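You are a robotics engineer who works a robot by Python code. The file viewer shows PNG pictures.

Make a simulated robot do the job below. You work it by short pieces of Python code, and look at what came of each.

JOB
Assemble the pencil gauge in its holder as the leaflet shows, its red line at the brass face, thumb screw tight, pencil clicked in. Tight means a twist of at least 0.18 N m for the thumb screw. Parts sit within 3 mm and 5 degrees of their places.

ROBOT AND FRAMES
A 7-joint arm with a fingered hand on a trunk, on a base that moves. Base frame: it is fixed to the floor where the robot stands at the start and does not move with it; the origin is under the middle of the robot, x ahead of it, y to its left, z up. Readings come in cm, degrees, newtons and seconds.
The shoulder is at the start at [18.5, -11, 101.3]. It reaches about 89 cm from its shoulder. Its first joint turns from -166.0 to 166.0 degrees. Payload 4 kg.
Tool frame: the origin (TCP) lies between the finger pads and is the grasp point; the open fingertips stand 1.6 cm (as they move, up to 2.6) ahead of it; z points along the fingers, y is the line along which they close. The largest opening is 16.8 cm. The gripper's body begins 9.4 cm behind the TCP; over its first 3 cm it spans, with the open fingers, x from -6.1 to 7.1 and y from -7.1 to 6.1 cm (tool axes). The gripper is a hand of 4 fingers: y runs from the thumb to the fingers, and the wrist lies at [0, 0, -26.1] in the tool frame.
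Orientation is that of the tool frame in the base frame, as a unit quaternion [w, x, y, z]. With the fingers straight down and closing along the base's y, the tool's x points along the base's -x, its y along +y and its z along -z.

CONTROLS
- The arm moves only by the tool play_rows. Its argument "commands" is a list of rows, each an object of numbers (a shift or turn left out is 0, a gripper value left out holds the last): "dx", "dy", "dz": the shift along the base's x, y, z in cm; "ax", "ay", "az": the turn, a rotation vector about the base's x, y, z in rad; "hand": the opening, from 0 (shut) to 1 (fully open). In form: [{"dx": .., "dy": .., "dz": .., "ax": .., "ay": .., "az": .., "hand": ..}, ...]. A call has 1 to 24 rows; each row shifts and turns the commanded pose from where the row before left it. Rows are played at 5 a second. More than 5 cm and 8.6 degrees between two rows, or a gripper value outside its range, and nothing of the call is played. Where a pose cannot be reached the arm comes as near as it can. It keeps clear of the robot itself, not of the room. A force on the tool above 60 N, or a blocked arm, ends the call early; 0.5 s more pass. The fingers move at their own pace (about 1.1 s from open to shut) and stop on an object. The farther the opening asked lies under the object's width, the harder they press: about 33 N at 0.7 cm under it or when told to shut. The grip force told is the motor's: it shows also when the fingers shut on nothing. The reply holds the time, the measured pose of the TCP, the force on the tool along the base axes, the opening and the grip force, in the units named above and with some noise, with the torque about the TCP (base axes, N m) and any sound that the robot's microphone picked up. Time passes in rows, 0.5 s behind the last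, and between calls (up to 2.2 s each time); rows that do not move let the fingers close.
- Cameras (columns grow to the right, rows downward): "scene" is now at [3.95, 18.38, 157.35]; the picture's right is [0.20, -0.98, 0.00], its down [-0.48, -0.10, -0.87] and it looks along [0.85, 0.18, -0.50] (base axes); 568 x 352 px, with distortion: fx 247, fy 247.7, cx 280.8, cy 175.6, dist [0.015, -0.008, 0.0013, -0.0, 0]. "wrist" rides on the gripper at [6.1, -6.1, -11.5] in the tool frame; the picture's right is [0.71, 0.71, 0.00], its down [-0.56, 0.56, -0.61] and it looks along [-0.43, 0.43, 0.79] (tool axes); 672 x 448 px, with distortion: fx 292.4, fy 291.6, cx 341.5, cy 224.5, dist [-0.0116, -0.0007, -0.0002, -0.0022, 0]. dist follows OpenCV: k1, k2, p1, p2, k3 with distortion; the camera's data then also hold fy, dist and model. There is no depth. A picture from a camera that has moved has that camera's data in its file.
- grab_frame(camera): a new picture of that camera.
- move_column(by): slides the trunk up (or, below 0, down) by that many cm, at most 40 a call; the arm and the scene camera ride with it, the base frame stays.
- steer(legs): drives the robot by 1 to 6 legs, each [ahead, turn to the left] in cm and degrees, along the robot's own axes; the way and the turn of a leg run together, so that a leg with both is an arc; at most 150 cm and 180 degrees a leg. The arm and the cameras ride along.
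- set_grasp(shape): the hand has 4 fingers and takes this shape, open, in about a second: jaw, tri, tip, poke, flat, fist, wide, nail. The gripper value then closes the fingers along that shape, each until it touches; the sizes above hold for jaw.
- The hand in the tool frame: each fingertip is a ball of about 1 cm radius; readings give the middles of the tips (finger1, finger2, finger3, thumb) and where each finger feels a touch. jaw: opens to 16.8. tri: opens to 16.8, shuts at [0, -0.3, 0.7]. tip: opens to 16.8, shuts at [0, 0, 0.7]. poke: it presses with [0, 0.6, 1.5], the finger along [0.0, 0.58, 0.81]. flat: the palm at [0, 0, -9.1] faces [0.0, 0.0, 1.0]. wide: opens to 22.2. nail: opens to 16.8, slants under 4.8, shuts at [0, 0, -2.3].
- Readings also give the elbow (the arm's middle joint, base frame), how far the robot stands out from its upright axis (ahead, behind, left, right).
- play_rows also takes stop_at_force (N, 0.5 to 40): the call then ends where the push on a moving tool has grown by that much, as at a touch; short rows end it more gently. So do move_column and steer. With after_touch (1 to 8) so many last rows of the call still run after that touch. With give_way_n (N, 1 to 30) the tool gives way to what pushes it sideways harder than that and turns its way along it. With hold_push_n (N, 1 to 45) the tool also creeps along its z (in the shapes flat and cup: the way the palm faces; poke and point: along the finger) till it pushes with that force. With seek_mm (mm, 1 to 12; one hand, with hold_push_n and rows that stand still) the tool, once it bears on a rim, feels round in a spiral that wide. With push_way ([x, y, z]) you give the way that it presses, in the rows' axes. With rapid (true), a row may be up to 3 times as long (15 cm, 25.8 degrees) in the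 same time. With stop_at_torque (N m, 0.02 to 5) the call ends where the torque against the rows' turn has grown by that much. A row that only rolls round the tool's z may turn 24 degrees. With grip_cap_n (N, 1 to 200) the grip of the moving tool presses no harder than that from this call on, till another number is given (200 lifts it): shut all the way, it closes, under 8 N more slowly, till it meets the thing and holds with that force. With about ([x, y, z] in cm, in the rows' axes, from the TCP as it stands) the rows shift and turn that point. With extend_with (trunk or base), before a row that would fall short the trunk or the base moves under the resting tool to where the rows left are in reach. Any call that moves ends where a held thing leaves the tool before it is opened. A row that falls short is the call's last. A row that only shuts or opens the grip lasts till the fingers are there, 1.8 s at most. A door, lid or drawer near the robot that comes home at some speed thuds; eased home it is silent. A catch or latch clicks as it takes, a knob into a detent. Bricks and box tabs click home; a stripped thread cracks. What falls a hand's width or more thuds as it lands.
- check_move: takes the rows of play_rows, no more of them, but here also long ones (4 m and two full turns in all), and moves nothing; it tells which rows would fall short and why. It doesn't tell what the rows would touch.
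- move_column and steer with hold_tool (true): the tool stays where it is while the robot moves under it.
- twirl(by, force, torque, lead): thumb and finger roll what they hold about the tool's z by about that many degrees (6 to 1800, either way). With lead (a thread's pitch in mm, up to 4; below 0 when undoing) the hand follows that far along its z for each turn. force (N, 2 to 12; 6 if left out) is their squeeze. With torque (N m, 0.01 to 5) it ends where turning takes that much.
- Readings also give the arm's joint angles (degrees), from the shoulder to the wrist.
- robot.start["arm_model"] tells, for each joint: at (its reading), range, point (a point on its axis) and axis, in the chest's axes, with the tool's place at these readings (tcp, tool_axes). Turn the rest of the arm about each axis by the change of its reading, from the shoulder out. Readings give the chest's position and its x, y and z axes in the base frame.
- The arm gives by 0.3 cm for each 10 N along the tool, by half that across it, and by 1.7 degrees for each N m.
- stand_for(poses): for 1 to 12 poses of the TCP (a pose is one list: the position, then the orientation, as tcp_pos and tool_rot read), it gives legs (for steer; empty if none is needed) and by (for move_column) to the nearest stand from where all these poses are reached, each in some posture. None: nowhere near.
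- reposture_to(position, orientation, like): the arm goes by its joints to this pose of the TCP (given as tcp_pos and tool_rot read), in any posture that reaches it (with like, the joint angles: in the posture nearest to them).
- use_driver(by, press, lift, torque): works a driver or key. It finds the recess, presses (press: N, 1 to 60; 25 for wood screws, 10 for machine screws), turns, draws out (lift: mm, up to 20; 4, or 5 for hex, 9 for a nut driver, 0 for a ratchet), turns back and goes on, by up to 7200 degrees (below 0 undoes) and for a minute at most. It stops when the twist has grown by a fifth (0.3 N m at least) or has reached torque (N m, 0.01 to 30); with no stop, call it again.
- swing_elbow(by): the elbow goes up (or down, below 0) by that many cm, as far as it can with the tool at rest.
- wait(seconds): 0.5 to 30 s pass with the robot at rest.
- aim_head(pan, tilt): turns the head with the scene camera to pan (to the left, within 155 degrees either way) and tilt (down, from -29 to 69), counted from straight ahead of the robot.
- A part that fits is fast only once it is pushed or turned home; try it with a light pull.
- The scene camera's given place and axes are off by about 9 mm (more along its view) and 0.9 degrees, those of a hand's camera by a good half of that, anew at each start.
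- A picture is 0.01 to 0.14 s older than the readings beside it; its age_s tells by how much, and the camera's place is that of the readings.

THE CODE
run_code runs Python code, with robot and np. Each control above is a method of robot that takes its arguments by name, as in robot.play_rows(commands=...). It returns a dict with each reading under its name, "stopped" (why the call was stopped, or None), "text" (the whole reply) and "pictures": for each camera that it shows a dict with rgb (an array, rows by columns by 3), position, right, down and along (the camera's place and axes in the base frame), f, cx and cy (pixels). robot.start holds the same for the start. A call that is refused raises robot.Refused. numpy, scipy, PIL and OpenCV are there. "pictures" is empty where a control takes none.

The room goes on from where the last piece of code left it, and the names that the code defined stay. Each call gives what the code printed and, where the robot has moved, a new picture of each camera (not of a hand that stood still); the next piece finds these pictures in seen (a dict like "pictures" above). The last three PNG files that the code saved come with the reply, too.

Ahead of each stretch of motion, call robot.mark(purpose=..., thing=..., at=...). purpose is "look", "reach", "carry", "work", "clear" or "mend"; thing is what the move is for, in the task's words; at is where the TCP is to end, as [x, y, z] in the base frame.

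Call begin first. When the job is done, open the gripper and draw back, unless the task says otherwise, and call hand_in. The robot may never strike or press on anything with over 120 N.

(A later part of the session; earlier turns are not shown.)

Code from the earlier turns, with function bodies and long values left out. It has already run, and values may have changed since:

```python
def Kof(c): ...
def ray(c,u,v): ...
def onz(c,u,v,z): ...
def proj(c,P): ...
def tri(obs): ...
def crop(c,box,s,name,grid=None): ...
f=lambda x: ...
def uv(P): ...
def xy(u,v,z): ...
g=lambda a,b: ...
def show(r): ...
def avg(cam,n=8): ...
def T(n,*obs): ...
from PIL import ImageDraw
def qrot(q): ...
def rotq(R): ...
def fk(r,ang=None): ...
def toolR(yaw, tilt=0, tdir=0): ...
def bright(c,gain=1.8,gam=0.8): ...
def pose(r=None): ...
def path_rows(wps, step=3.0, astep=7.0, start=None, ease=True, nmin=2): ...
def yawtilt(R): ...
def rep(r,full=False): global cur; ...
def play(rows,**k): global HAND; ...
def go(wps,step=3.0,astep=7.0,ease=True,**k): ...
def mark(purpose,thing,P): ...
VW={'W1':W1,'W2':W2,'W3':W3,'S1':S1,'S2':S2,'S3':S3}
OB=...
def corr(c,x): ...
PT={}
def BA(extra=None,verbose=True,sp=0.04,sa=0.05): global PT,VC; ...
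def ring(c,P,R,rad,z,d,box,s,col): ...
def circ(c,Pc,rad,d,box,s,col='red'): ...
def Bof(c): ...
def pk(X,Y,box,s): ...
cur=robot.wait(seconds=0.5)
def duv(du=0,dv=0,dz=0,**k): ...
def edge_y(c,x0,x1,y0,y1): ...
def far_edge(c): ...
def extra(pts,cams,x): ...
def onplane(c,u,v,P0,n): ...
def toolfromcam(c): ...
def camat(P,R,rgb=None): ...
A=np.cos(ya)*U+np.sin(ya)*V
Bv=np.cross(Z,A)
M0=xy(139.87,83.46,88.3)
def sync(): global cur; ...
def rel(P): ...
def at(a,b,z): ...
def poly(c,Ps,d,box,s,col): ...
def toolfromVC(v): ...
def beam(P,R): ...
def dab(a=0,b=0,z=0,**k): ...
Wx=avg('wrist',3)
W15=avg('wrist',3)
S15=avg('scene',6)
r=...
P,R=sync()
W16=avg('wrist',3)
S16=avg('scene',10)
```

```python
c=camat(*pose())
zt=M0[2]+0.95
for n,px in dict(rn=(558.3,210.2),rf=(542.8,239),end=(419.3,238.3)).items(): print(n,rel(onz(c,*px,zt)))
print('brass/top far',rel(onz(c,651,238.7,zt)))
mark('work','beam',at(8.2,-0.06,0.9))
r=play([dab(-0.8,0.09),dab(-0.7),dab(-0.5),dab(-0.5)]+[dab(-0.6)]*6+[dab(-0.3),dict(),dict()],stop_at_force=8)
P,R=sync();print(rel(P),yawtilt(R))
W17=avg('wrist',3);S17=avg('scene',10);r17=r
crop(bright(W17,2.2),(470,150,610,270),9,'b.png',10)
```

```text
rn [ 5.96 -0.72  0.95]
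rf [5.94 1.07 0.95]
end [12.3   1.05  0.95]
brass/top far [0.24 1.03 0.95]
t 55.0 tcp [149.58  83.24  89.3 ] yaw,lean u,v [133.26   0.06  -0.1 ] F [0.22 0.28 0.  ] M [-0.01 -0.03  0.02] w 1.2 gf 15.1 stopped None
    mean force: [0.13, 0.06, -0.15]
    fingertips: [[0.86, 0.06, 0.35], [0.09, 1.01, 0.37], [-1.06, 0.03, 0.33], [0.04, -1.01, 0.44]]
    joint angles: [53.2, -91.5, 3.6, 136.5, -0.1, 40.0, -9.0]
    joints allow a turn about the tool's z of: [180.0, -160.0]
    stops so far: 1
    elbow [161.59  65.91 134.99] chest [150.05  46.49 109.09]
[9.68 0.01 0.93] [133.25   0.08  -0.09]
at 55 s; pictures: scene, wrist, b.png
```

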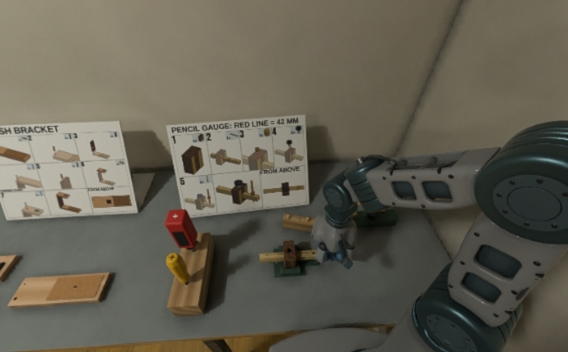

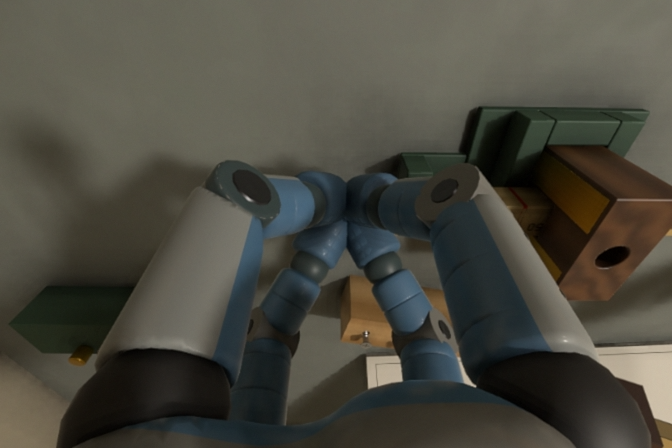

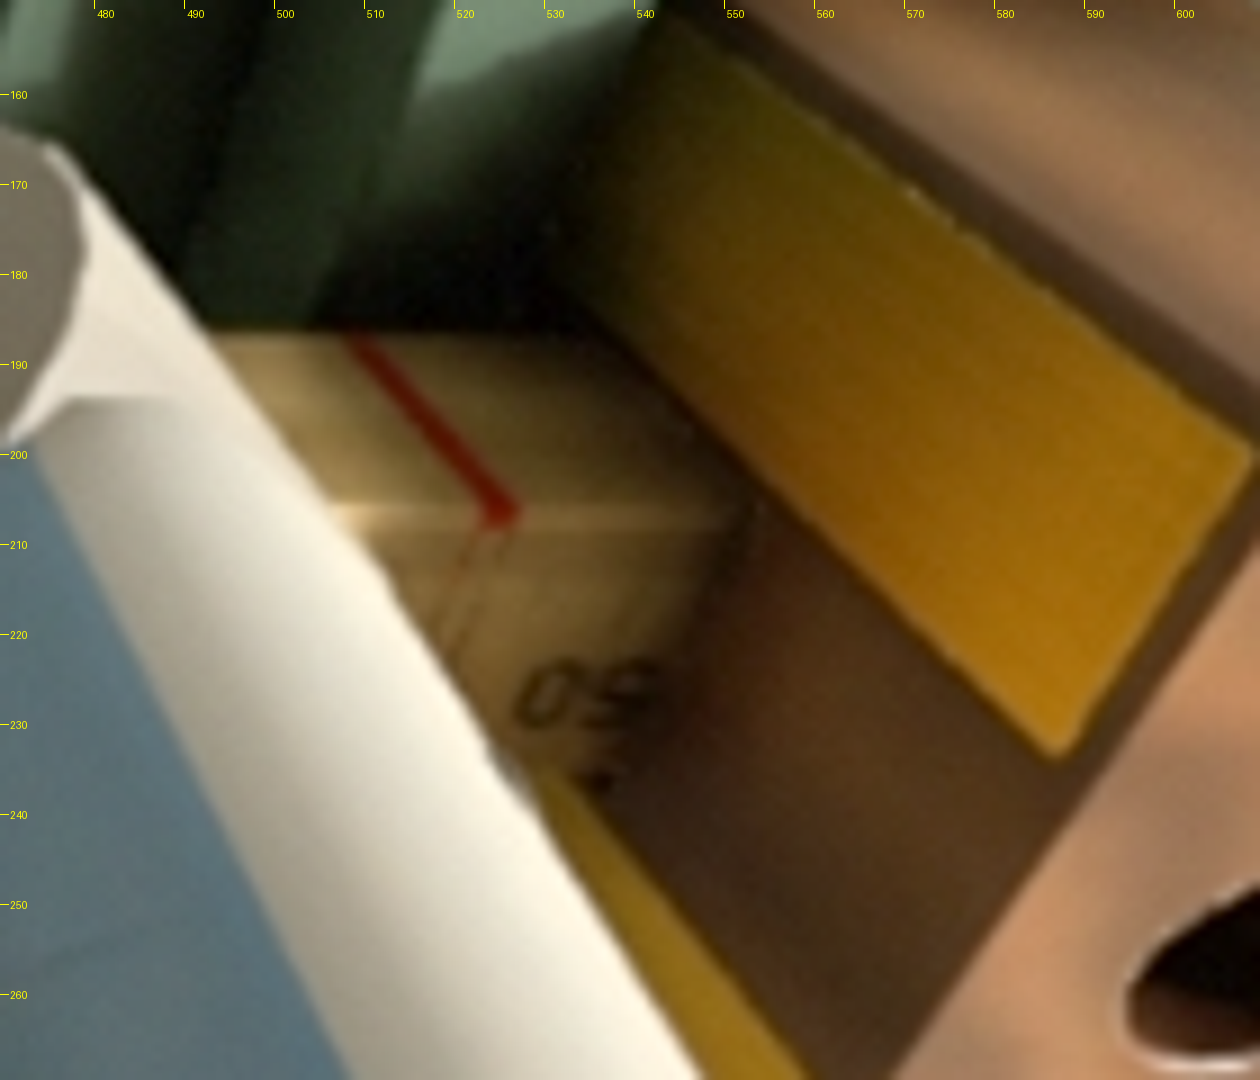

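```python
c=camat(*pose())
print(rel(onz(c,524.7,206.3,zt)), rel(onz(c,508.3,186.5,zt-1.8)))
rn=onz(c,524.7,206.3,zt)
# brass strip's inner edge, on the plane lateral=-1.12
for px in [(586.8,234),(560,210),(540,190.5)]: print('brass',rel(onplane(c,*px,at(0,-1.15,0),Bv)))
crop(bright(W17,2.2),(530,130,672,310),6,'b.png',10)
print({n:proj(c,PT[n])[0] for n in ('shole','snr','sfl','sfr','mtn','bft')})
```

```text
[ 1.3  -0.75  0.95] [ 1.27 -0.78 -0.85]
brass [ 0.22 -1.15  3.48]
brass [ 0.31 -1.15  1.82]
brass [ 0.3  -1.15  0.16]
{'shole': array([610.88, 253.91]), 'snr': array([615.07, 195.94]), 'sfl': array([606.49, 297.85]), 'sfr': array([546.95, 298.19]), 'mtn': array([553.2 , 203.33]), 'bft': array([560.15, 270.84])}
at 55 s; pictures: b.png
```

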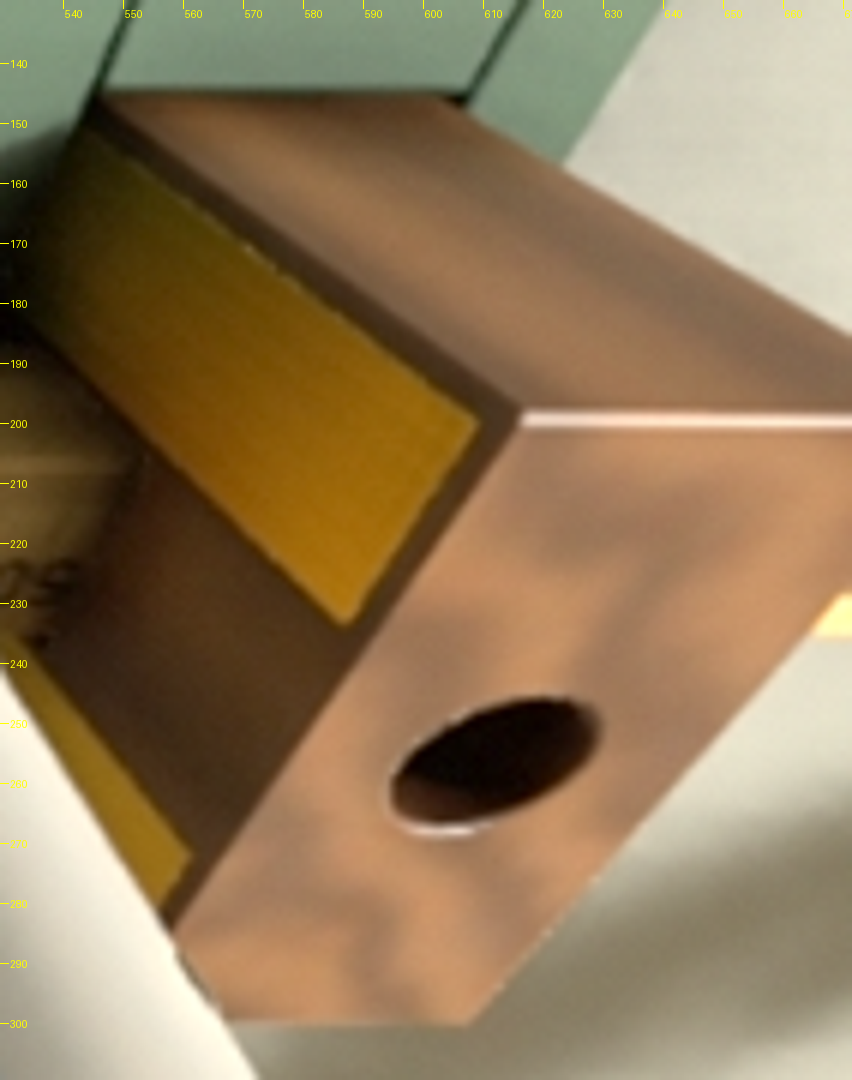

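```python
P0,_=pose()
r=play([dab(-0.35),dab(-0.35),dab(-0.25),dab(-0.15),dict(),dict()],stop_at_force=8)
P,R=sync();print(rel(P),rel(P)-rel(P0))
W18=avg('wrist',3);r18=r
crop(bright(W18,2.5),(470,150,610,270),9,'b.png',10)
```

```text
t 56.4 tcp [148.41  83.12  89.06] yaw,lean u,v [133.26   0.06  -0.1 ] F [0.41 0.66 0.3 ] M [ 0.04  0.04 -0.02] w 1.2 gf 15.4 stopped None
    mean force: [0.11, 0.22, -0.18]
    fingertips: [[0.86, 0.06, 0.35], [0.09, 1.01, 0.37], [-1.06, 0.03, 0.33], [0.04, -1.01, 0.44]]
    joint angles: [52.0, -92.1, 4.1, 136.1, -0.1, 39.8, -7.1]
    joints allow a turn about the tool's z of: [180.0, -160.0]
    stops so far: 1
    elbow [161.1   66.27 134.92] chest [150.05  46.49 109.09]
[ 8.58 -0.08  0.77] [-1.1  -0.09 -0.16]
at 56 s; pictures: scene, wrist, b.png
```

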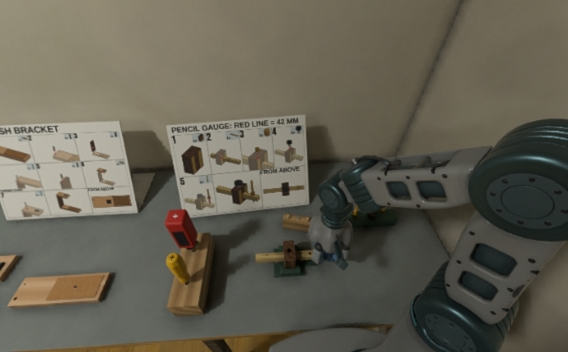

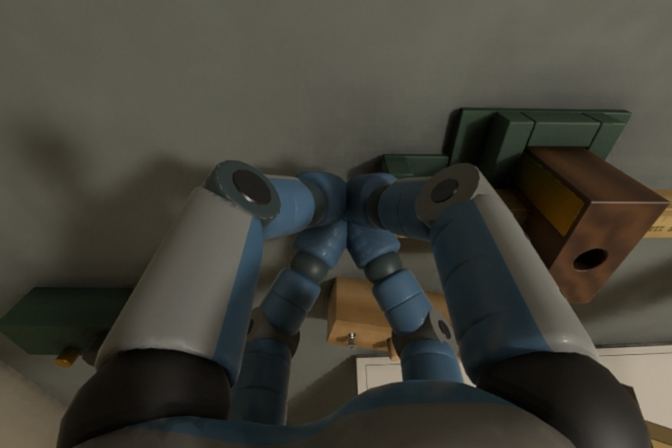

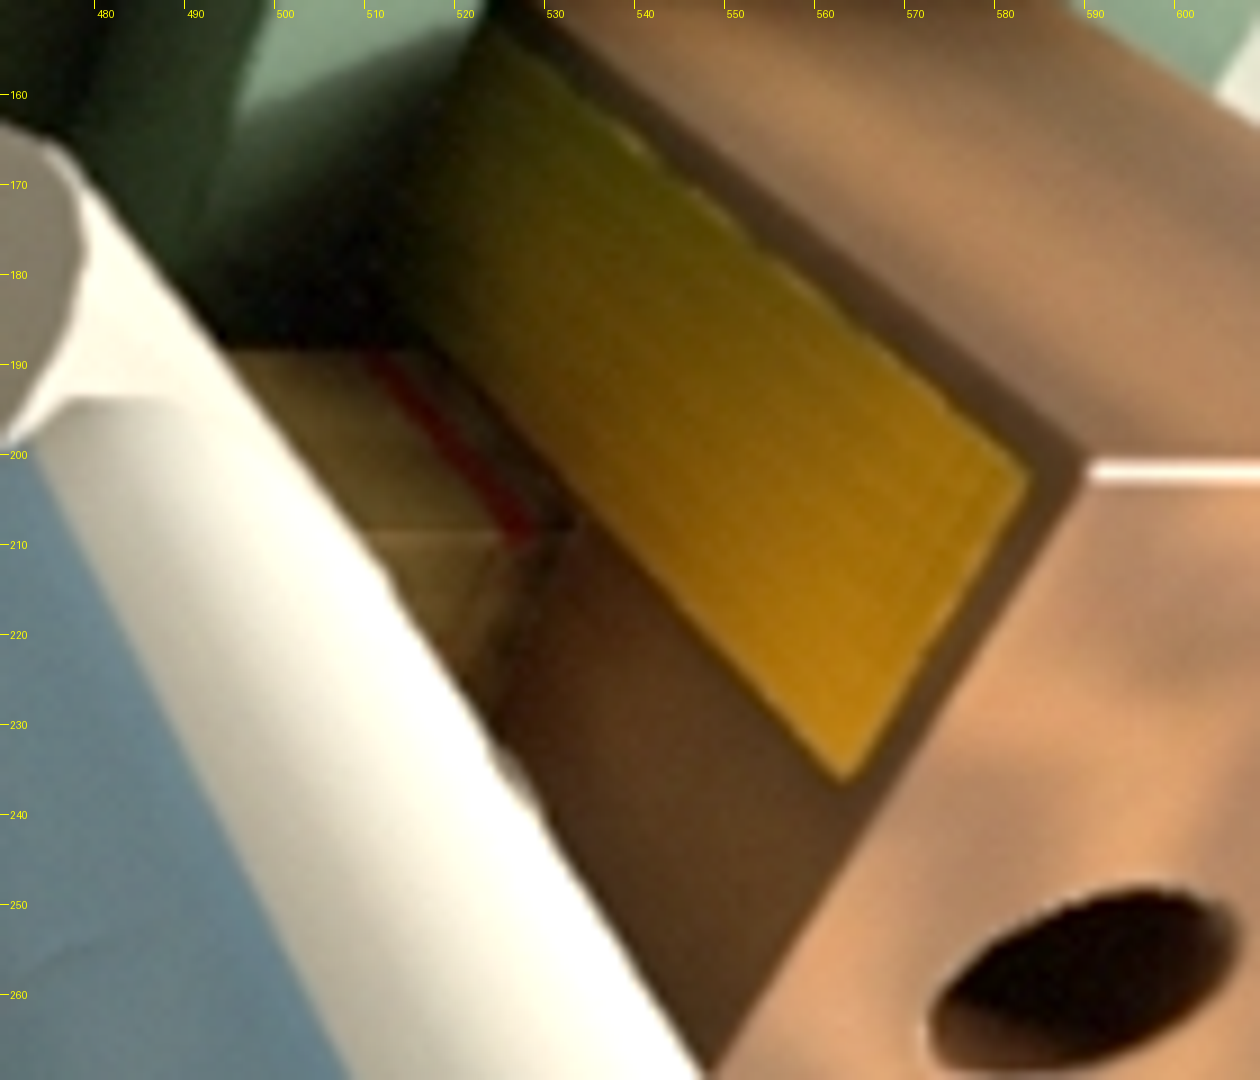

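```python
crop(bright(W18,2.2),(520,170,672,320),7,'b.png',10)
c=camat(*pose());print({n:proj(c,PT[n])[0] for n in ('shole','snr','snl','sfl','sfr','mtn','bft')})
```

```text
{'shole': array([586.64, 258.28]), 'snr': array([587.1 , 200.45]), 'snl': array([665.04, 200.21]), 'sfl': array([585.32, 301.96]), 'sfr': array([525.12, 302.29]), 'mtn': array([530.82, 206.89]), 'bft': array([536.78, 275.07])}
at 56 s; pictures: b.png
```

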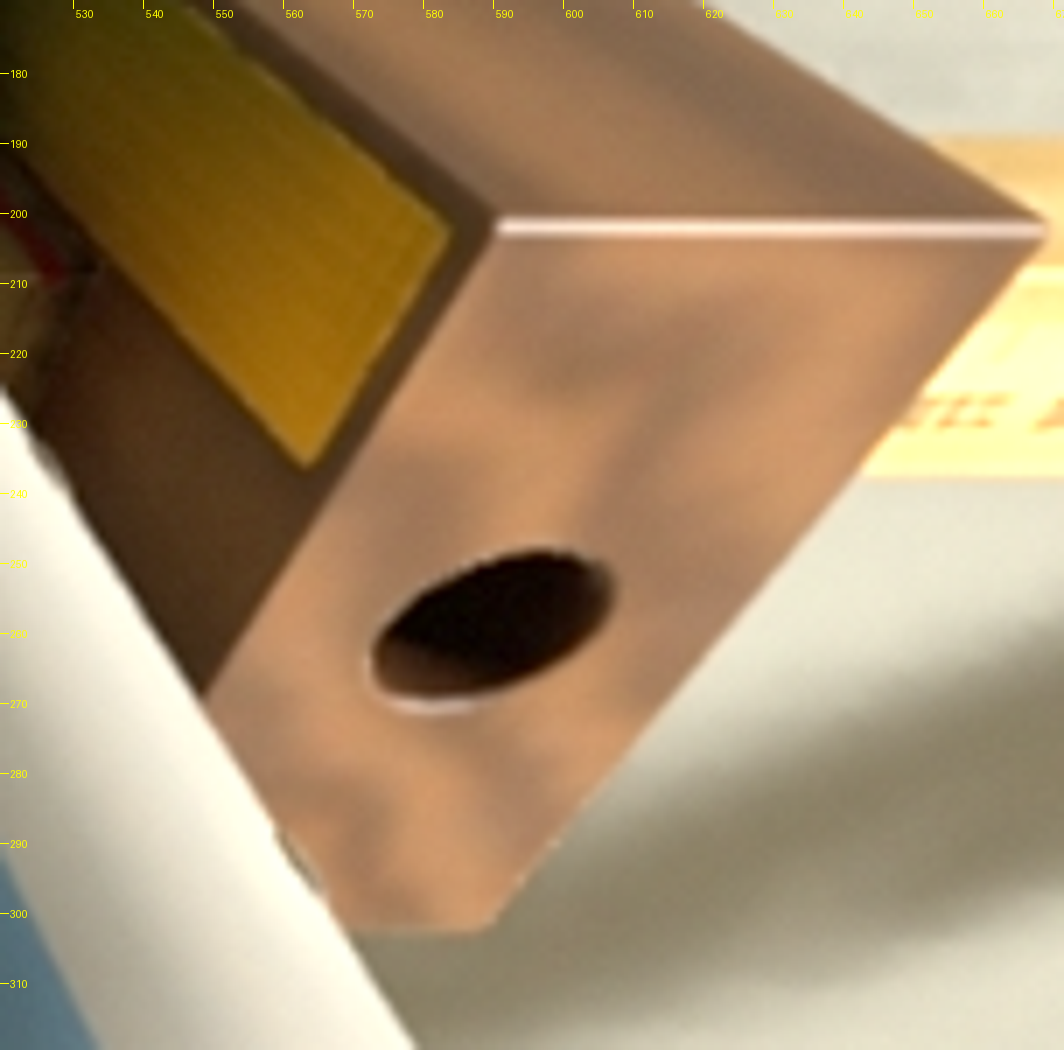

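```python
VW['W17']=W17;VW['W18']=W18
OB['W18']=dict(snr=(590.2,201.4),snl=(669.5,202),sfl=(588.3,302.6),shole=(589.7,259),bnt=(563,236.5),bno=(583.8,202.7))
OB['W17']=dict(snr=(616.3,198.7),sfl=(607.5,300.2),shole=(612,256.7),bft=(561.4,271.7),bnt=(586.8,234),bno=(609.3,200))
OB['W14'].update(bnt=(614.7,226),bno=(639.3,191.4))
BA(extra,verbose=False,sp=0.07,sa=0.07)
for n in ('shole','snr','sfr','sfl','snl','mtn','bft','bnt','bno','pnr','pfr'): print(n,rel(PT[n]))
c=VC['W18']
for z in (0.9,0.95,1.0): print('red',rel(onz(c,527.2,208.7,M0[2]+z)),rel(onz(c,511,188.6,M0[2]+z-1.8)))
a=np.linspace(0,2*np.pi,60)
# hole's diameter
E=[rel(onz(c,*pk(X,Y,(520,170),7),PT['shole'][2])) for X,Y in [(372,665),(440,700),(560,660),(617,590),(545,549),(430,590)]];print([np.linalg.norm((e-rel(PT['shole']))[:2]) for e in E])
```

```text
W [-0.3   0.05  0.23  0.18  0.24 -0.34] [0.11 0.11 0.1  0.13 0.1  0.09] S [-0.02  0.22  0.9  -0.6   0.45  1.14] [0.39 0.42 0.38 0.3  0.28 0.25] cost 50.058948071998586 167
W3 rms 0.30 {}
W2 rms 0.43 {'snr': array([ 1.26, -0.61])}
W1 rms 0.38 {}
S3 rms 0.27 {}
S2 rms 0.30 {}
S1 rms 0.33 {}
W4 rms 0.28 {}
W5 rms 0.28 {}
W6 rms 0.25 {}
W13 rms 0.28 {}
W14 rms 0.38 {}
W18 rms 0.16 {}
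W17 rms 0.29 {}
shole [-1.4  -0.04  3.5 ]
snr [ 0.   -2.83  3.42]
sfr [0.06 2.85 3.5 ]
sfl [-2.86  2.85  3.5 ]
snl [-2.83 -2.88  3.5 ]
mtn [ 0.07 -0.96  1.06]
bft [0.13 1.1  3.33]
bnt [ 0.09 -1.07  3.28]
bno [ 0.06 -2.67  3.26]
pnr [ 6.53 -1.6  -0.84]
pfr [ 6.56  1.52 -0.83]
red [ 0.21 -0.78  0.9 ] [ 0.15 -0.79 -0.9 ]
red [ 0.25 -0.81  0.95] [ 0.19 -0.82 -0.85]
red [ 0.29 -0.84  1.  ] [ 0.22 -0.85 -0.8 ]
[np.float64(0.6474873962126477), np.float64(0.6182361300581735), np.float64(0.6339509901465045), np.float64(0.6665631045704795), np.float64(0.6239899225293765), np.float64(0.6061997367460127)]
at 56 s; pictures: none, as the robot has not moved
```

```python
r=play([dab(-0.13),dict()])
W19=avg('wrist',3)
crop(bright(W19,2.5),(490,170,570,240),14,'a.png',10)
```

```text
t 56.8 tcp [148.38  83.28  89.08] yaw,lean u,v [133.26   0.06  -0.1 ] F [ 0.35 -1.04  0.1 ] M [-0.03  0.01  0.  ] w 1.2 gf 14.9 stopped None
    fingertips: [[0.86, 0.06, 0.35], [0.09, 1.01, 0.37], [-1.06, 0.03, 0.33], [0.04, -1.01, 0.44]]
    joint angles: [51.8, -92.1, 4.2, 136.1, -0.1, 39.8, -7.0]
    joints allow a turn about the tool's z of: [180.0, -160.0]
    stops so far: 1
    elbow [160.89  66.26 134.79] chest [150.05  46.49 109.09]
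at 57 s; pictures: scene, wrist, a.png
```

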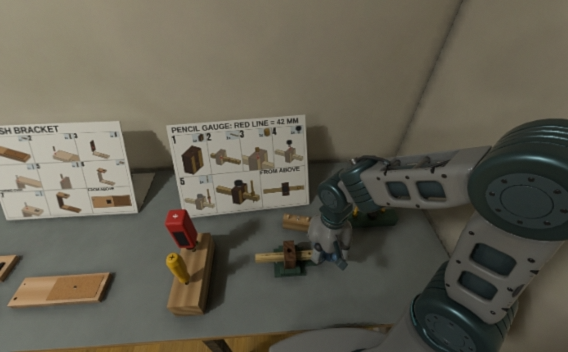

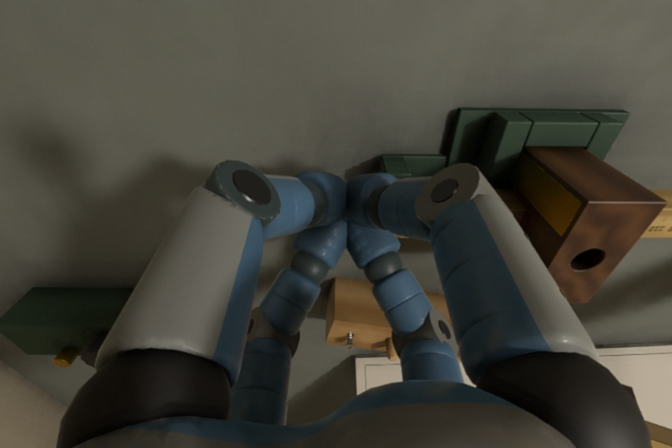

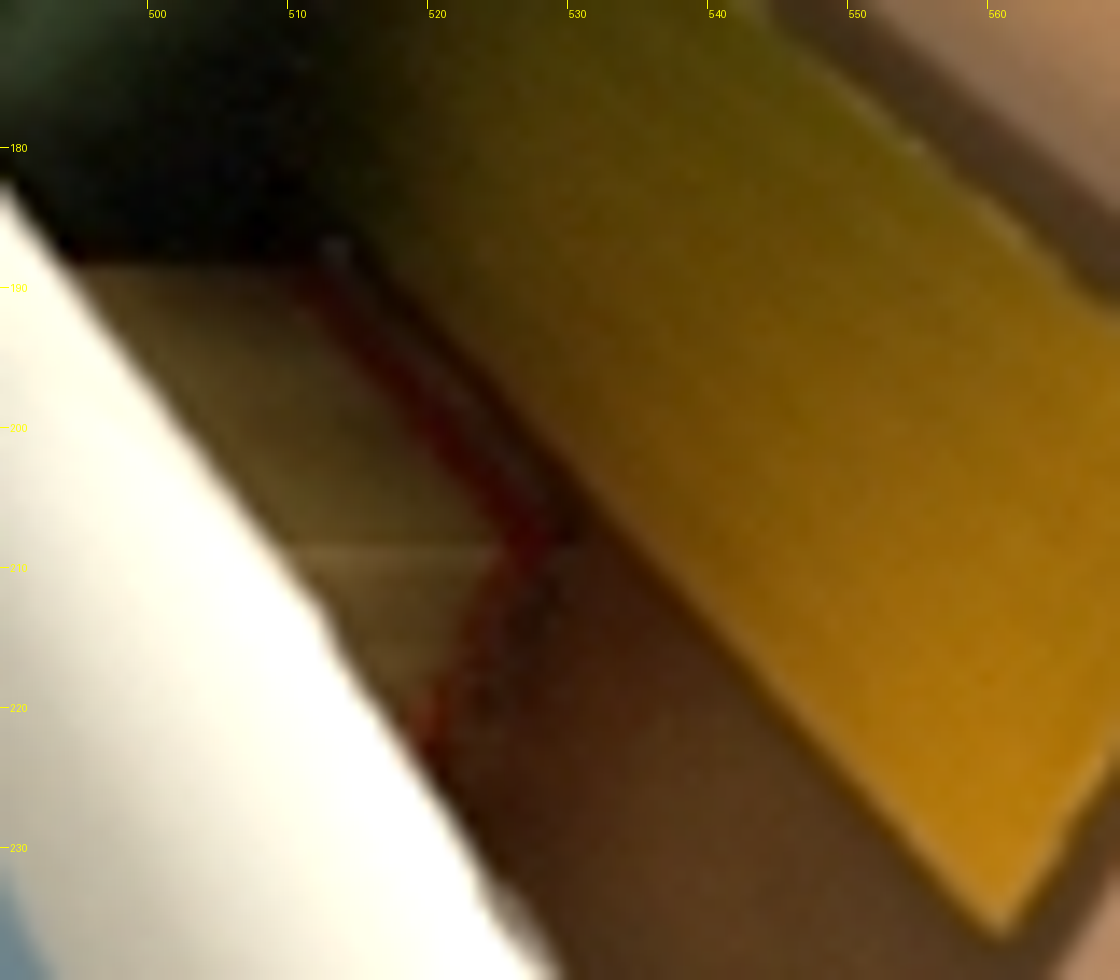

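```python
sync()
Rp=toolR(133.3)
mark('clear','beam',at(11,0.5,4))
rows,_=path_rows([(at(10.5,0,1.8),Rp,0.05),(xy(155,86,97),Rp,0.3),(xy(163,91,101.5),Rp,0.8),(xy(168,94.5,101),Rp,1.0)],step=2.8)
r=play(rows[:4])  if False else None
mark('reach','brass pad',xy(169.74,95.72,88))
r=play(rows,grip_cap_n=200)
r=rep(robot.set_grasp(shape='nail'));HAND=1.0
W20=avg('wrist',3);S20=avg('scene',4);r20=r
```

```text
t 59.7 tcp [168.37  94.64 100.93] yaw,lean u,v [133.37  -0.33   0.33] F [ 0.16 -0.47  0.3 ] M [-0.04  0.01  0.01] w 16.51 gf 0.0 stopped None
    fingertips: [[9.13, 0.04, 0.74], [-0.02, 9.19, 0.68], [-9.25, -0.04, 0.67], [-0.04, -9.13, 0.68]]
    joint angles: [65.4, -65.4, 10.2, 101.8, -0.8, 67.7, -46.6]
    joints allow a turn about the tool's z of: [230.0, -120.0]
    stops so far: 1
    elbow [166.52  66.63 134.51] chest [150.16  46.57 109.21]
t 60.6 tcp [168.34  94.62 100.95] yaw,lean u,v [133.37  -0.08   0.35] F [-0.85 -0.28  0.2 ] M [-0.02  0.   -0.01] w 16.7 gf 0.0 stopped None
    fingertips: [[12.14, 0.01, -0.95], [0.03, 9.31, 0.71], [-12.01, -0.01, -1.04], [0.04, -9.3, 0.77]]
    joint angles: [65.4, -65.5, 10.1, 102.0, -0.6, 67.5, -46.6]
    stops so far: 1
    elbow [166.55  66.58 134.31] chest [150.17  46.57 109.21]
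at 61 s; pictures: scene, wrist
```

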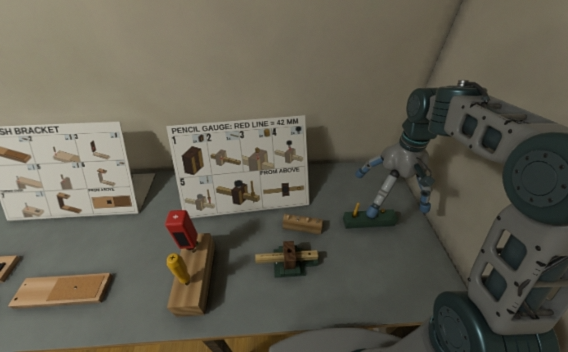

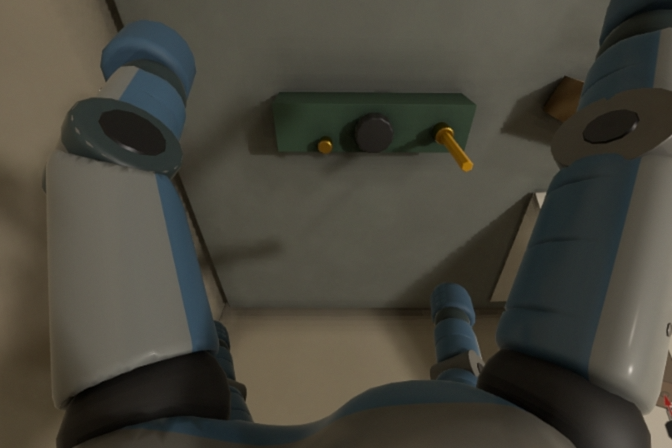

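```python
crop(bright(W20,2),(265,85,485,180),7,'a.png',10)
sync()
PAD=PT['pad'].copy();print(uv(PAD))
r=go([(PAD*[1,1,0]+[0,0,96.5],Rp,0.3),(PAD*[1,1,0]+[0,0,92.5],Rp,0.135)],step=2.0)
W21=avg('wrist',4);S21=avg('scene',4);r21=r
crop(bright(W21,2),(230,110,460,300),6,'b.png',10)
crop(bright(S21,1.8),(330,140,460,250),9,'c.png',10)
```

```text
[169.74  95.7   89.72]
t 62.7 tcp [169.66  95.53  92.62] yaw,lean u,v [133.26  -0.2   -0.12] F [-0.09 -0.03 -0.2 ] M [ 0.01 -0.01  0.  ] w 4.25 gf 0.0 stopped None
    fingertips: [[12.42, 0.01, -1.35], [0.06, 3.16, -2.08], [-12.34, 0.05, -1.31], [-0.03, -2.66, -2.32]]
    joint angles: [65.6, -63.9, 19.8, 106.3, -0.4, 54.0, -48.7]
    joints allow a turn about the tool's z of: [230.0, -120.0]
    stops so far: 1
    elbow [167.32  70.74 132.67] chest [150.17  46.56 109.21]
at 63 s; pictures: scene, wrist, a.png, b.png, c.png
```

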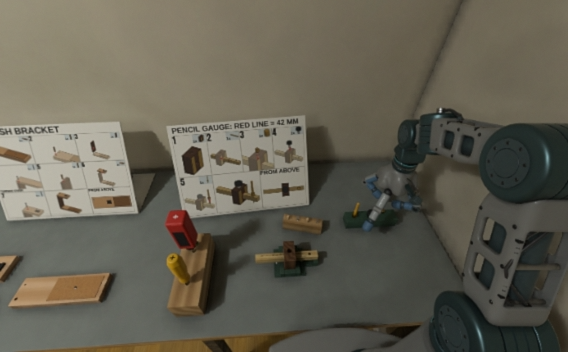

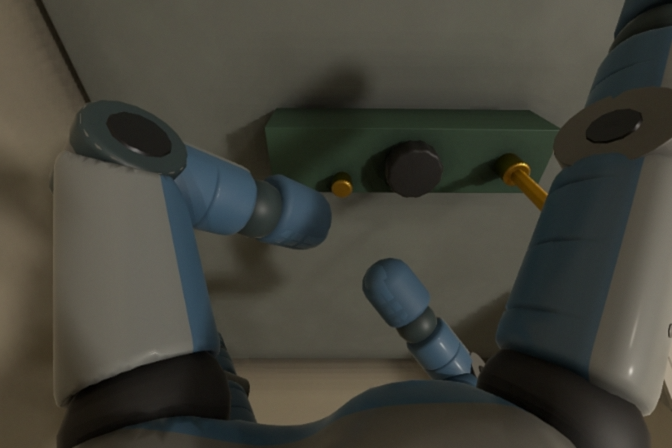

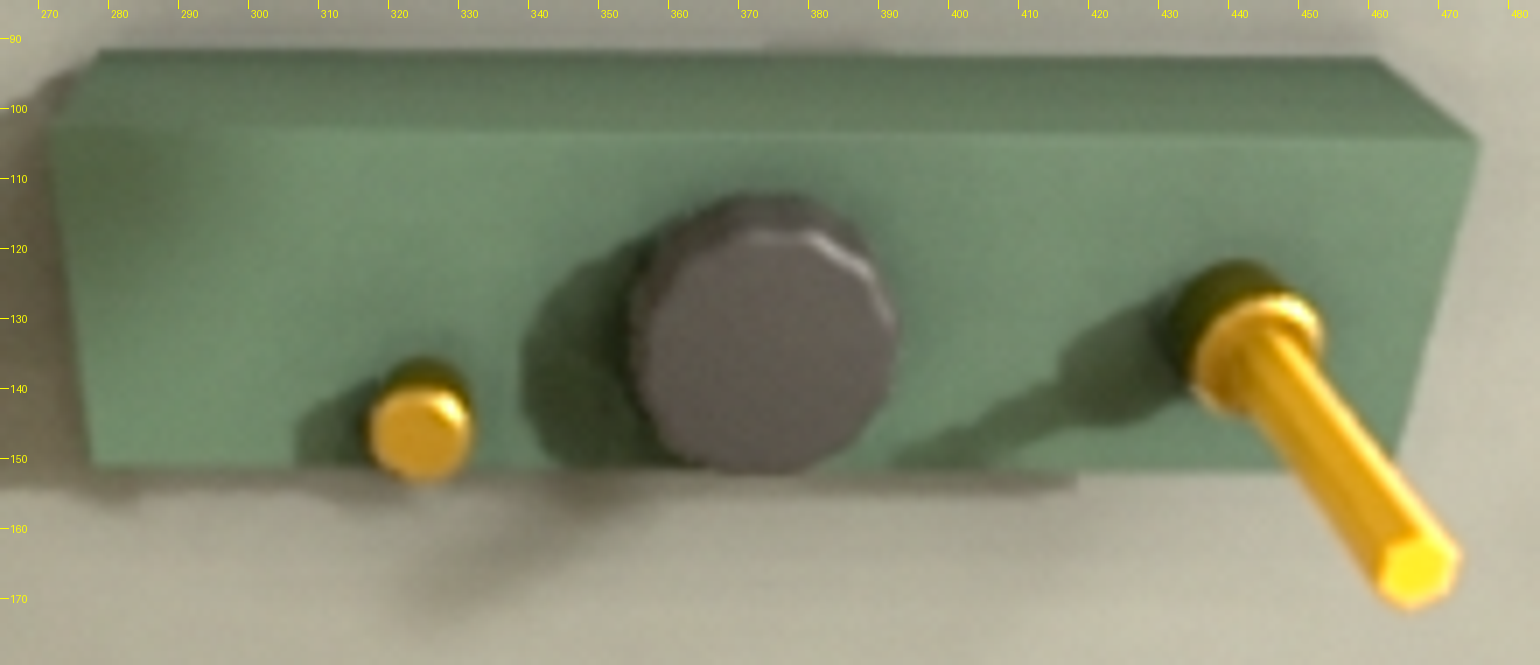

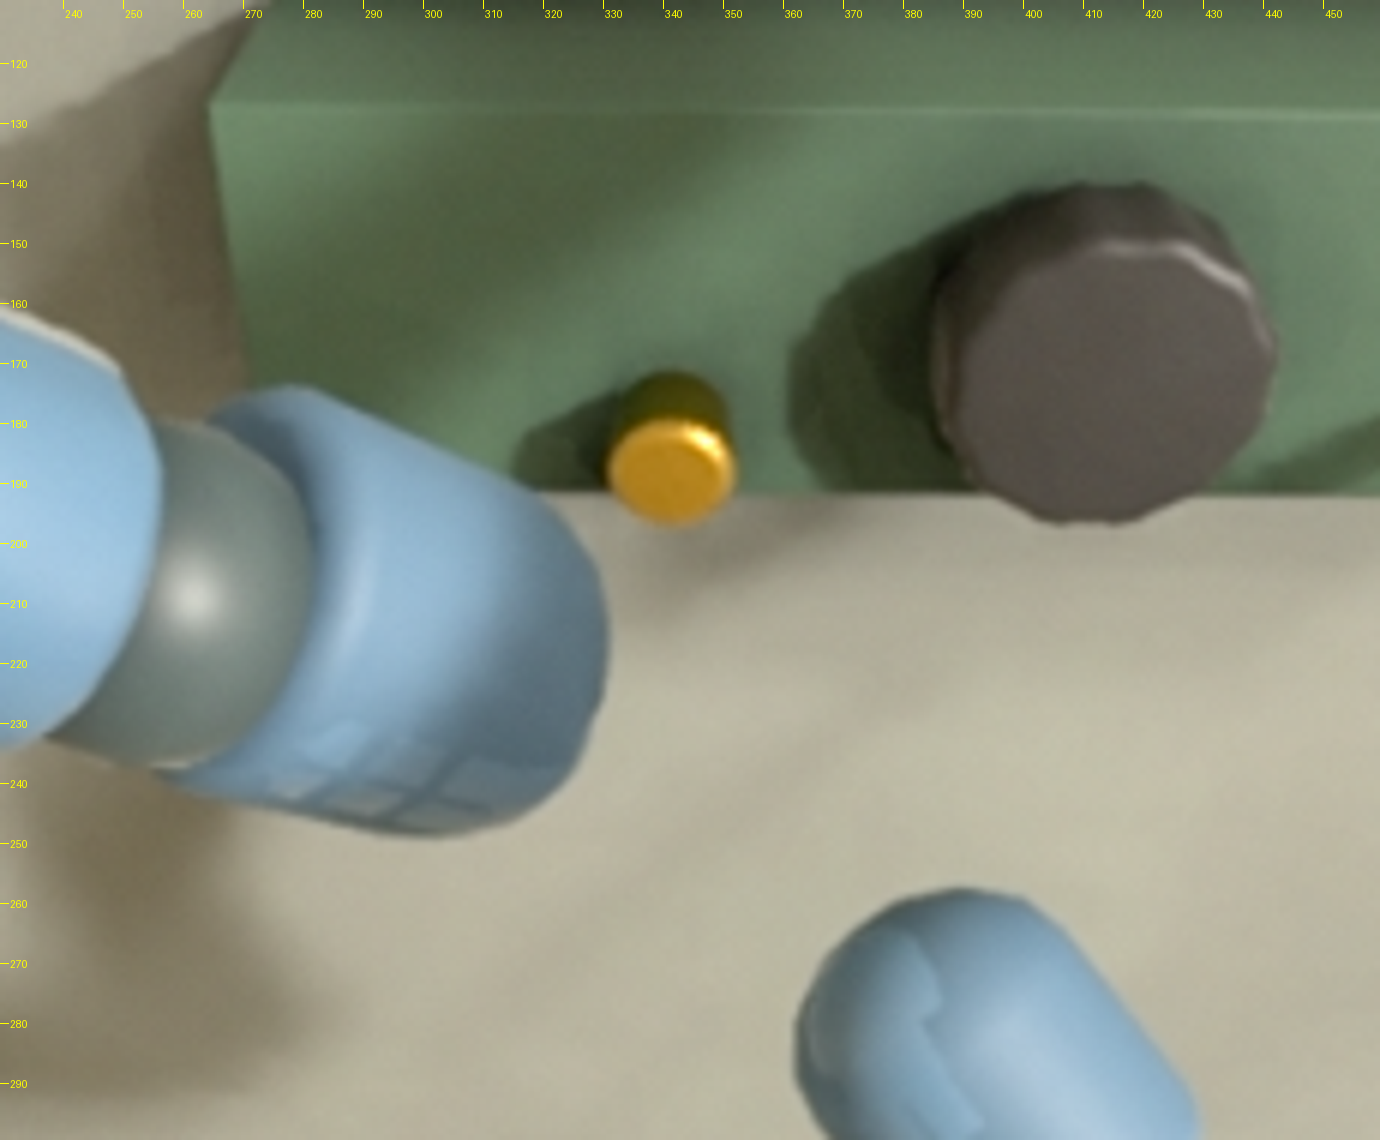

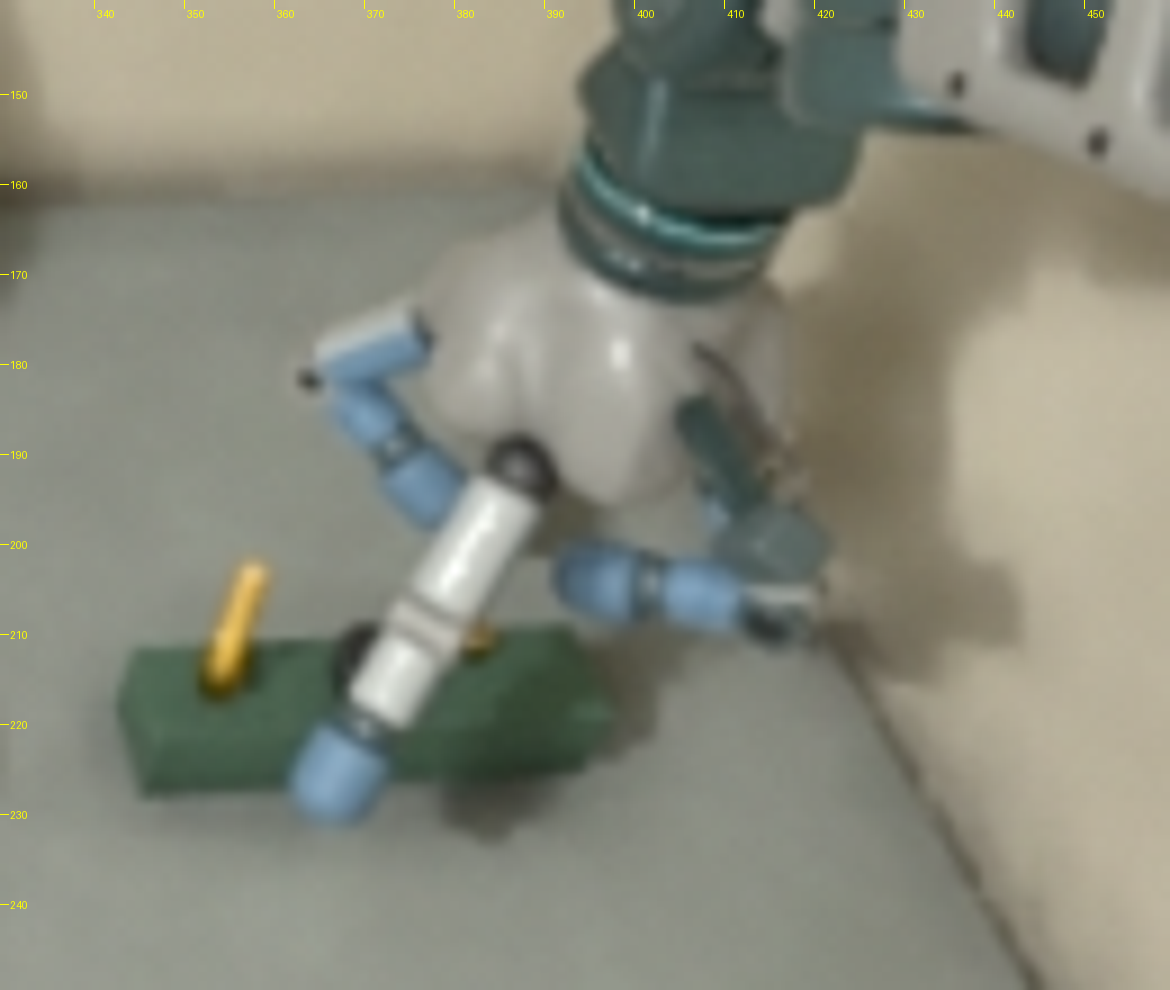

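```python
r=rep(robot.wait(seconds=0.5));r21=r
W21=avg('wrist',6)
VW['W20']=W20;VW['W21']=W21
b=(265,85)
OB['W20']=dict(pad=pk(420,436,b,7),screw=pk(772,351,b,7),pencil=pk(1418,571,b,7),rtnl=pk(1482,140,b,7),rbnl=pk(1377,57,b,7),rbnr=pk(100,48,b,7),rtnr=pk(45,124,b,7),rtfr=pk(93,466,b,7))
b=(230,110)
OB['W21']=dict(pad=pk(671,473,b,6),screw=pk(1109,384,b,6),rtnr=pk(208,104,b,6))
BA(extra,verbose=False,sp=0.07,sa=0.07)
for n in ('pad','screw','pencil','rtnr','rtfr','rtnl','shole'): print(n,uv(PT[n]))
c=VC['W21'];zp=PT['pad'][2]
print('pad dia',np.linalg.norm(onz(c,*pk(606,473,b,6),zp)-onz(c,*pk(737,473,b,6),zp)),np.linalg.norm(onz(c,*pk(671,419,b,6),zp)-onz(c,*pk(671,526,b,6),zp)))
print('pad foot near',uv(onz(c,*pk(671,369,b,6),PT['rtnr'][2])))
zs=PT['screw'][2]
print('screw dia',np.linalg.norm(onz(c,*pk(942,385,b,6),zs)-onz(c,*pk(1277,360,b,6),zs)),np.linalg.norm(onz(c,*pk(1130,243,b,6),zs)-onz(c,*pk(1090,526,b,6),zs)))
print('screw foot near',uv(onz(c,*pk(1105,181,b,6),PT['rtnr'][2])),uv(onz(c,*pk(1130,243,b,6),zs)))
P,R=toolfromVC('W21');print(uv(P),yawtilt(R))
box=(230,110,460,340);im=crop(bright(W21,2),box,5,'b.png',10);d=ImageDraw.Draw(im)
for t in r21['fingertips']: circ(c,P+R@np.array(t),1,d,box,5)
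im.save('b.png')
```

```text
t 63.5 tcp [169.66  95.54  92.61] yaw,lean u,v [133.26  -0.2   -0.12] F [0.38 0.44 0.7 ] M [-0.03  0.   -0.01] w 2.29 gf 0.0 stopped None
    mean force: [0.18, -0.19, -0.2]
    fingertips: [[12.21, -0.04, -1.03], [-0.02, 2.0, -2.68], [-12.16, 0.0, -1.07], [-0.02, -1.79, -2.6]]
    joint angles: [65.6, -63.9, 19.8, 106.3, -0.4, 54.0, -48.7]
    stops so far: 1
    elbow [167.32  70.74 132.67] chest [150.17  46.57 109.21]
W [-0.26  0.06  0.21  0.17  0.22 -0.33] [0.11 0.11 0.09 0.13 0.1  0.09] S [-0.04  0.21  0.85 -0.61  0.45  1.16] [0.39 0.42 0.38 0.3  0.28 0.25] cost 60.464433565866194 189
W3 rms 0.31 {}
W2 rms 0.43 {'snr': array([ 1.26, -0.61])}
W1 rms 0.40 {}
S3 rms 0.27 {}
S2 rms 0.30 {}
S1 rms 0.33 {}
W4 rms 0.28 {}
W5 rms 0.28 {}
W6 rms 0.24 {}
W13 rms 0.29 {}
W14 rms 0.38 {}
W18 rms 0.17 {}
W17 rms 0.29 {}
W20 rms 0.42 {}
W21 rms 0.18 {}
pad [169.73  95.68  89.73]
screw [165.82  94.65  90.06]
pencil [160.28  94.86  95.15]
rtnr [173.72  92.5   88.6 ]
rtfr [173.83  96.48  88.62]
rtnl [157.79  92.91  88.6 ]
shole [138.45  83.44  91.82]
pad dia 1.2244331412735592 1.156619399476817
pad foot near [169.71  95.18  88.6 ]
screw dia 2.935693109876306 2.8048627692329307
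screw foot near [165.74  93.38  88.6 ] [165.82  93.34  90.06]
[169.54  95.65  92.61] [133.31  -0.23  -0.08]
at 63 s; pictures: scene, wrist, b.png
```

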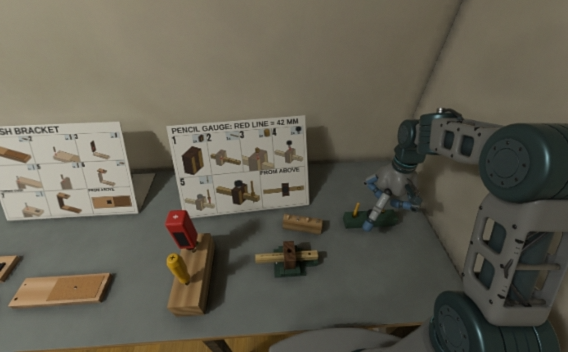

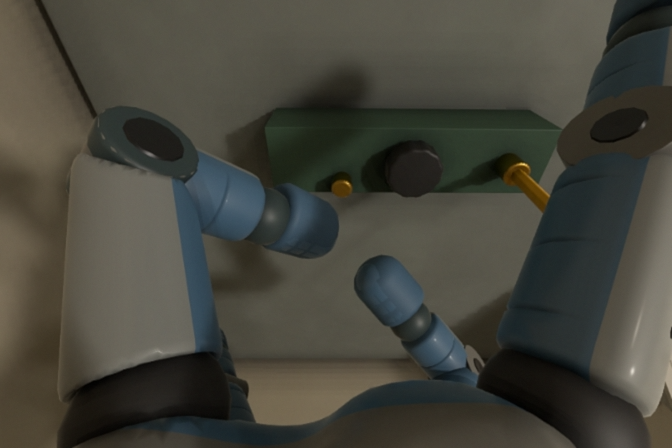

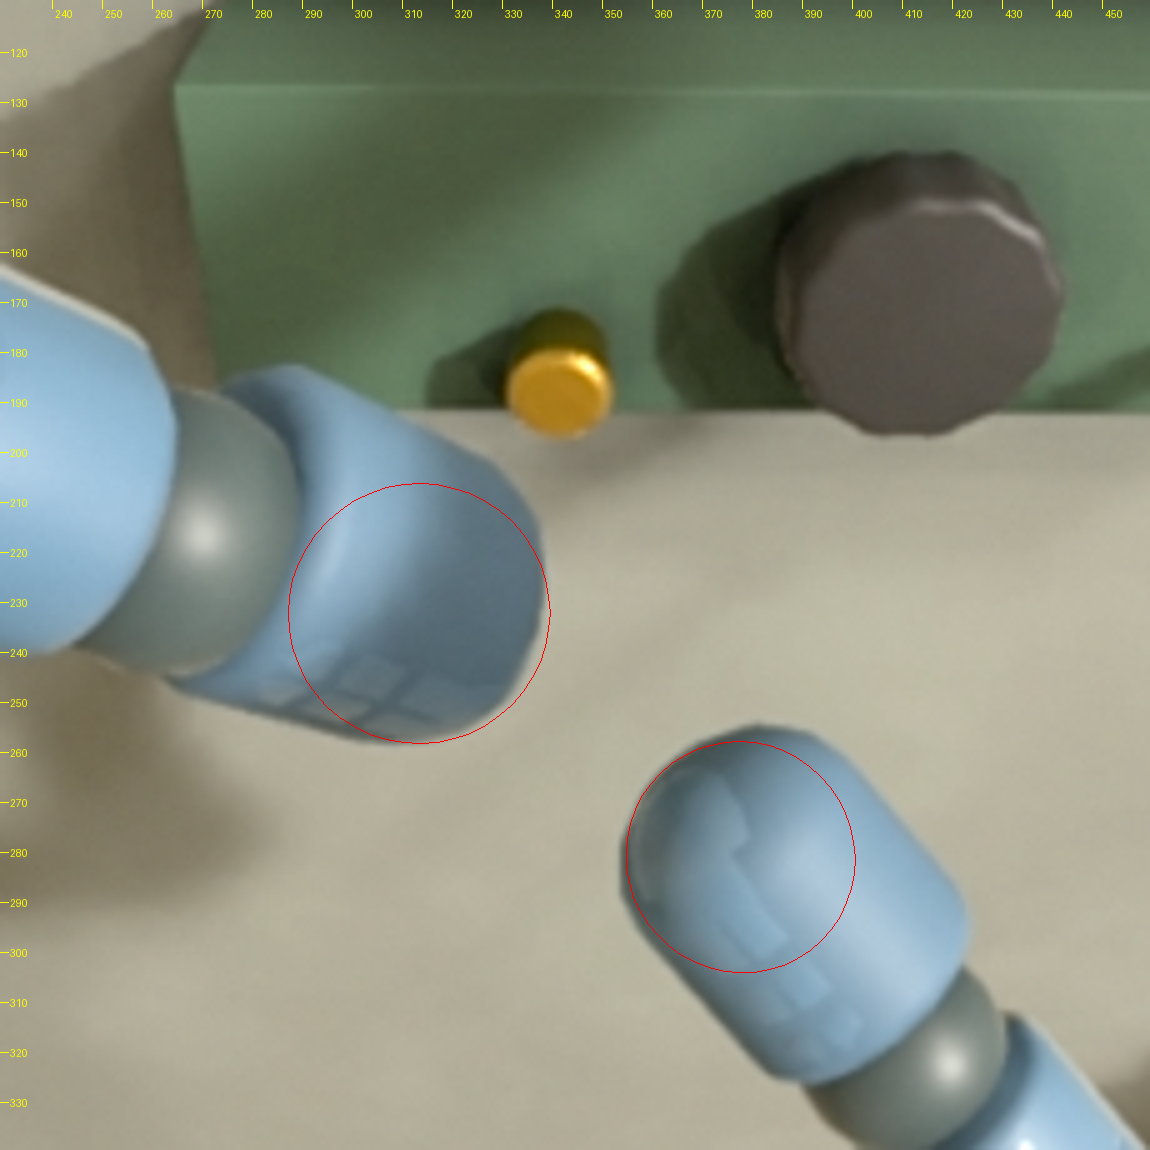

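```python
cT=camat(np.zeros(3),np.eye(3))
print(proj(cT,[[0,0,.6],[0,0,.3],[.6,-.6,.5],[-.6,.6,.5],[0,0.1,-2.65]]))
PAD=PT['pad'].copy()
P,R=toolfromVC('W21');cur=dict(cur);cur['tcp_pos']=P;cur['tool_rot']=rotq(R)
tgt=PAD-R@np.array([0,0.08,-2.65]);tgt[2]=88.4
mark('reach','brass pad',[tgt[0],tgt[1],87.0])
r=go([(tgt,None)],step=1.5)
W22=avg('wrist',4);r22=r
P,R=sync();print(uv(P),uv(tgt))
c=camat(P,R)
box=(280,180,420,320);im=crop(bright(W22,2),box,8,'b.png',10);d=ImageDraw.Draw(im)
for t in r['fingertips']: circ(c,P+R@np.array(t),1,d,box,8)
ring(c,PAD,np.eye(3),.57,0,d,box,8,'blue')
im.save('b.png')
```

```text
[[345.35 211.16]
 [345.42 214.68]
 [345.64 197.87]
 [345.12 225.77]
 [347.9  257.88]]
t 64.9 tcp [169.72  95.59  88.44] yaw,lean u,v [133.26  -0.2   -0.12] F [-0.69  0.51 -0.4 ] M [ 0.01  0.03 -0.01] w 2.3 gf 0.1 stopped None
    fingertips: [[12.38, 0.0, -1.39], [-0.06, 2.1, -2.4], [-12.4, -0.02, -1.25], [-0.06, -2.14, -2.36]]
    joint angles: [65.7, -63.7, 24.6, 108.7, -0.3, 46.8, -49.1]
    joints allow a turn about the tool's z of: [230.0, -120.0]
    stops so far: 1
    elbow [167.82  72.52 131.51] chest [150.18  46.58 109.21]
[169.72  95.6   88.45] [169.77  95.62  88.4 ]
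at 65 s; pictures: scene, wrist, b.png
```

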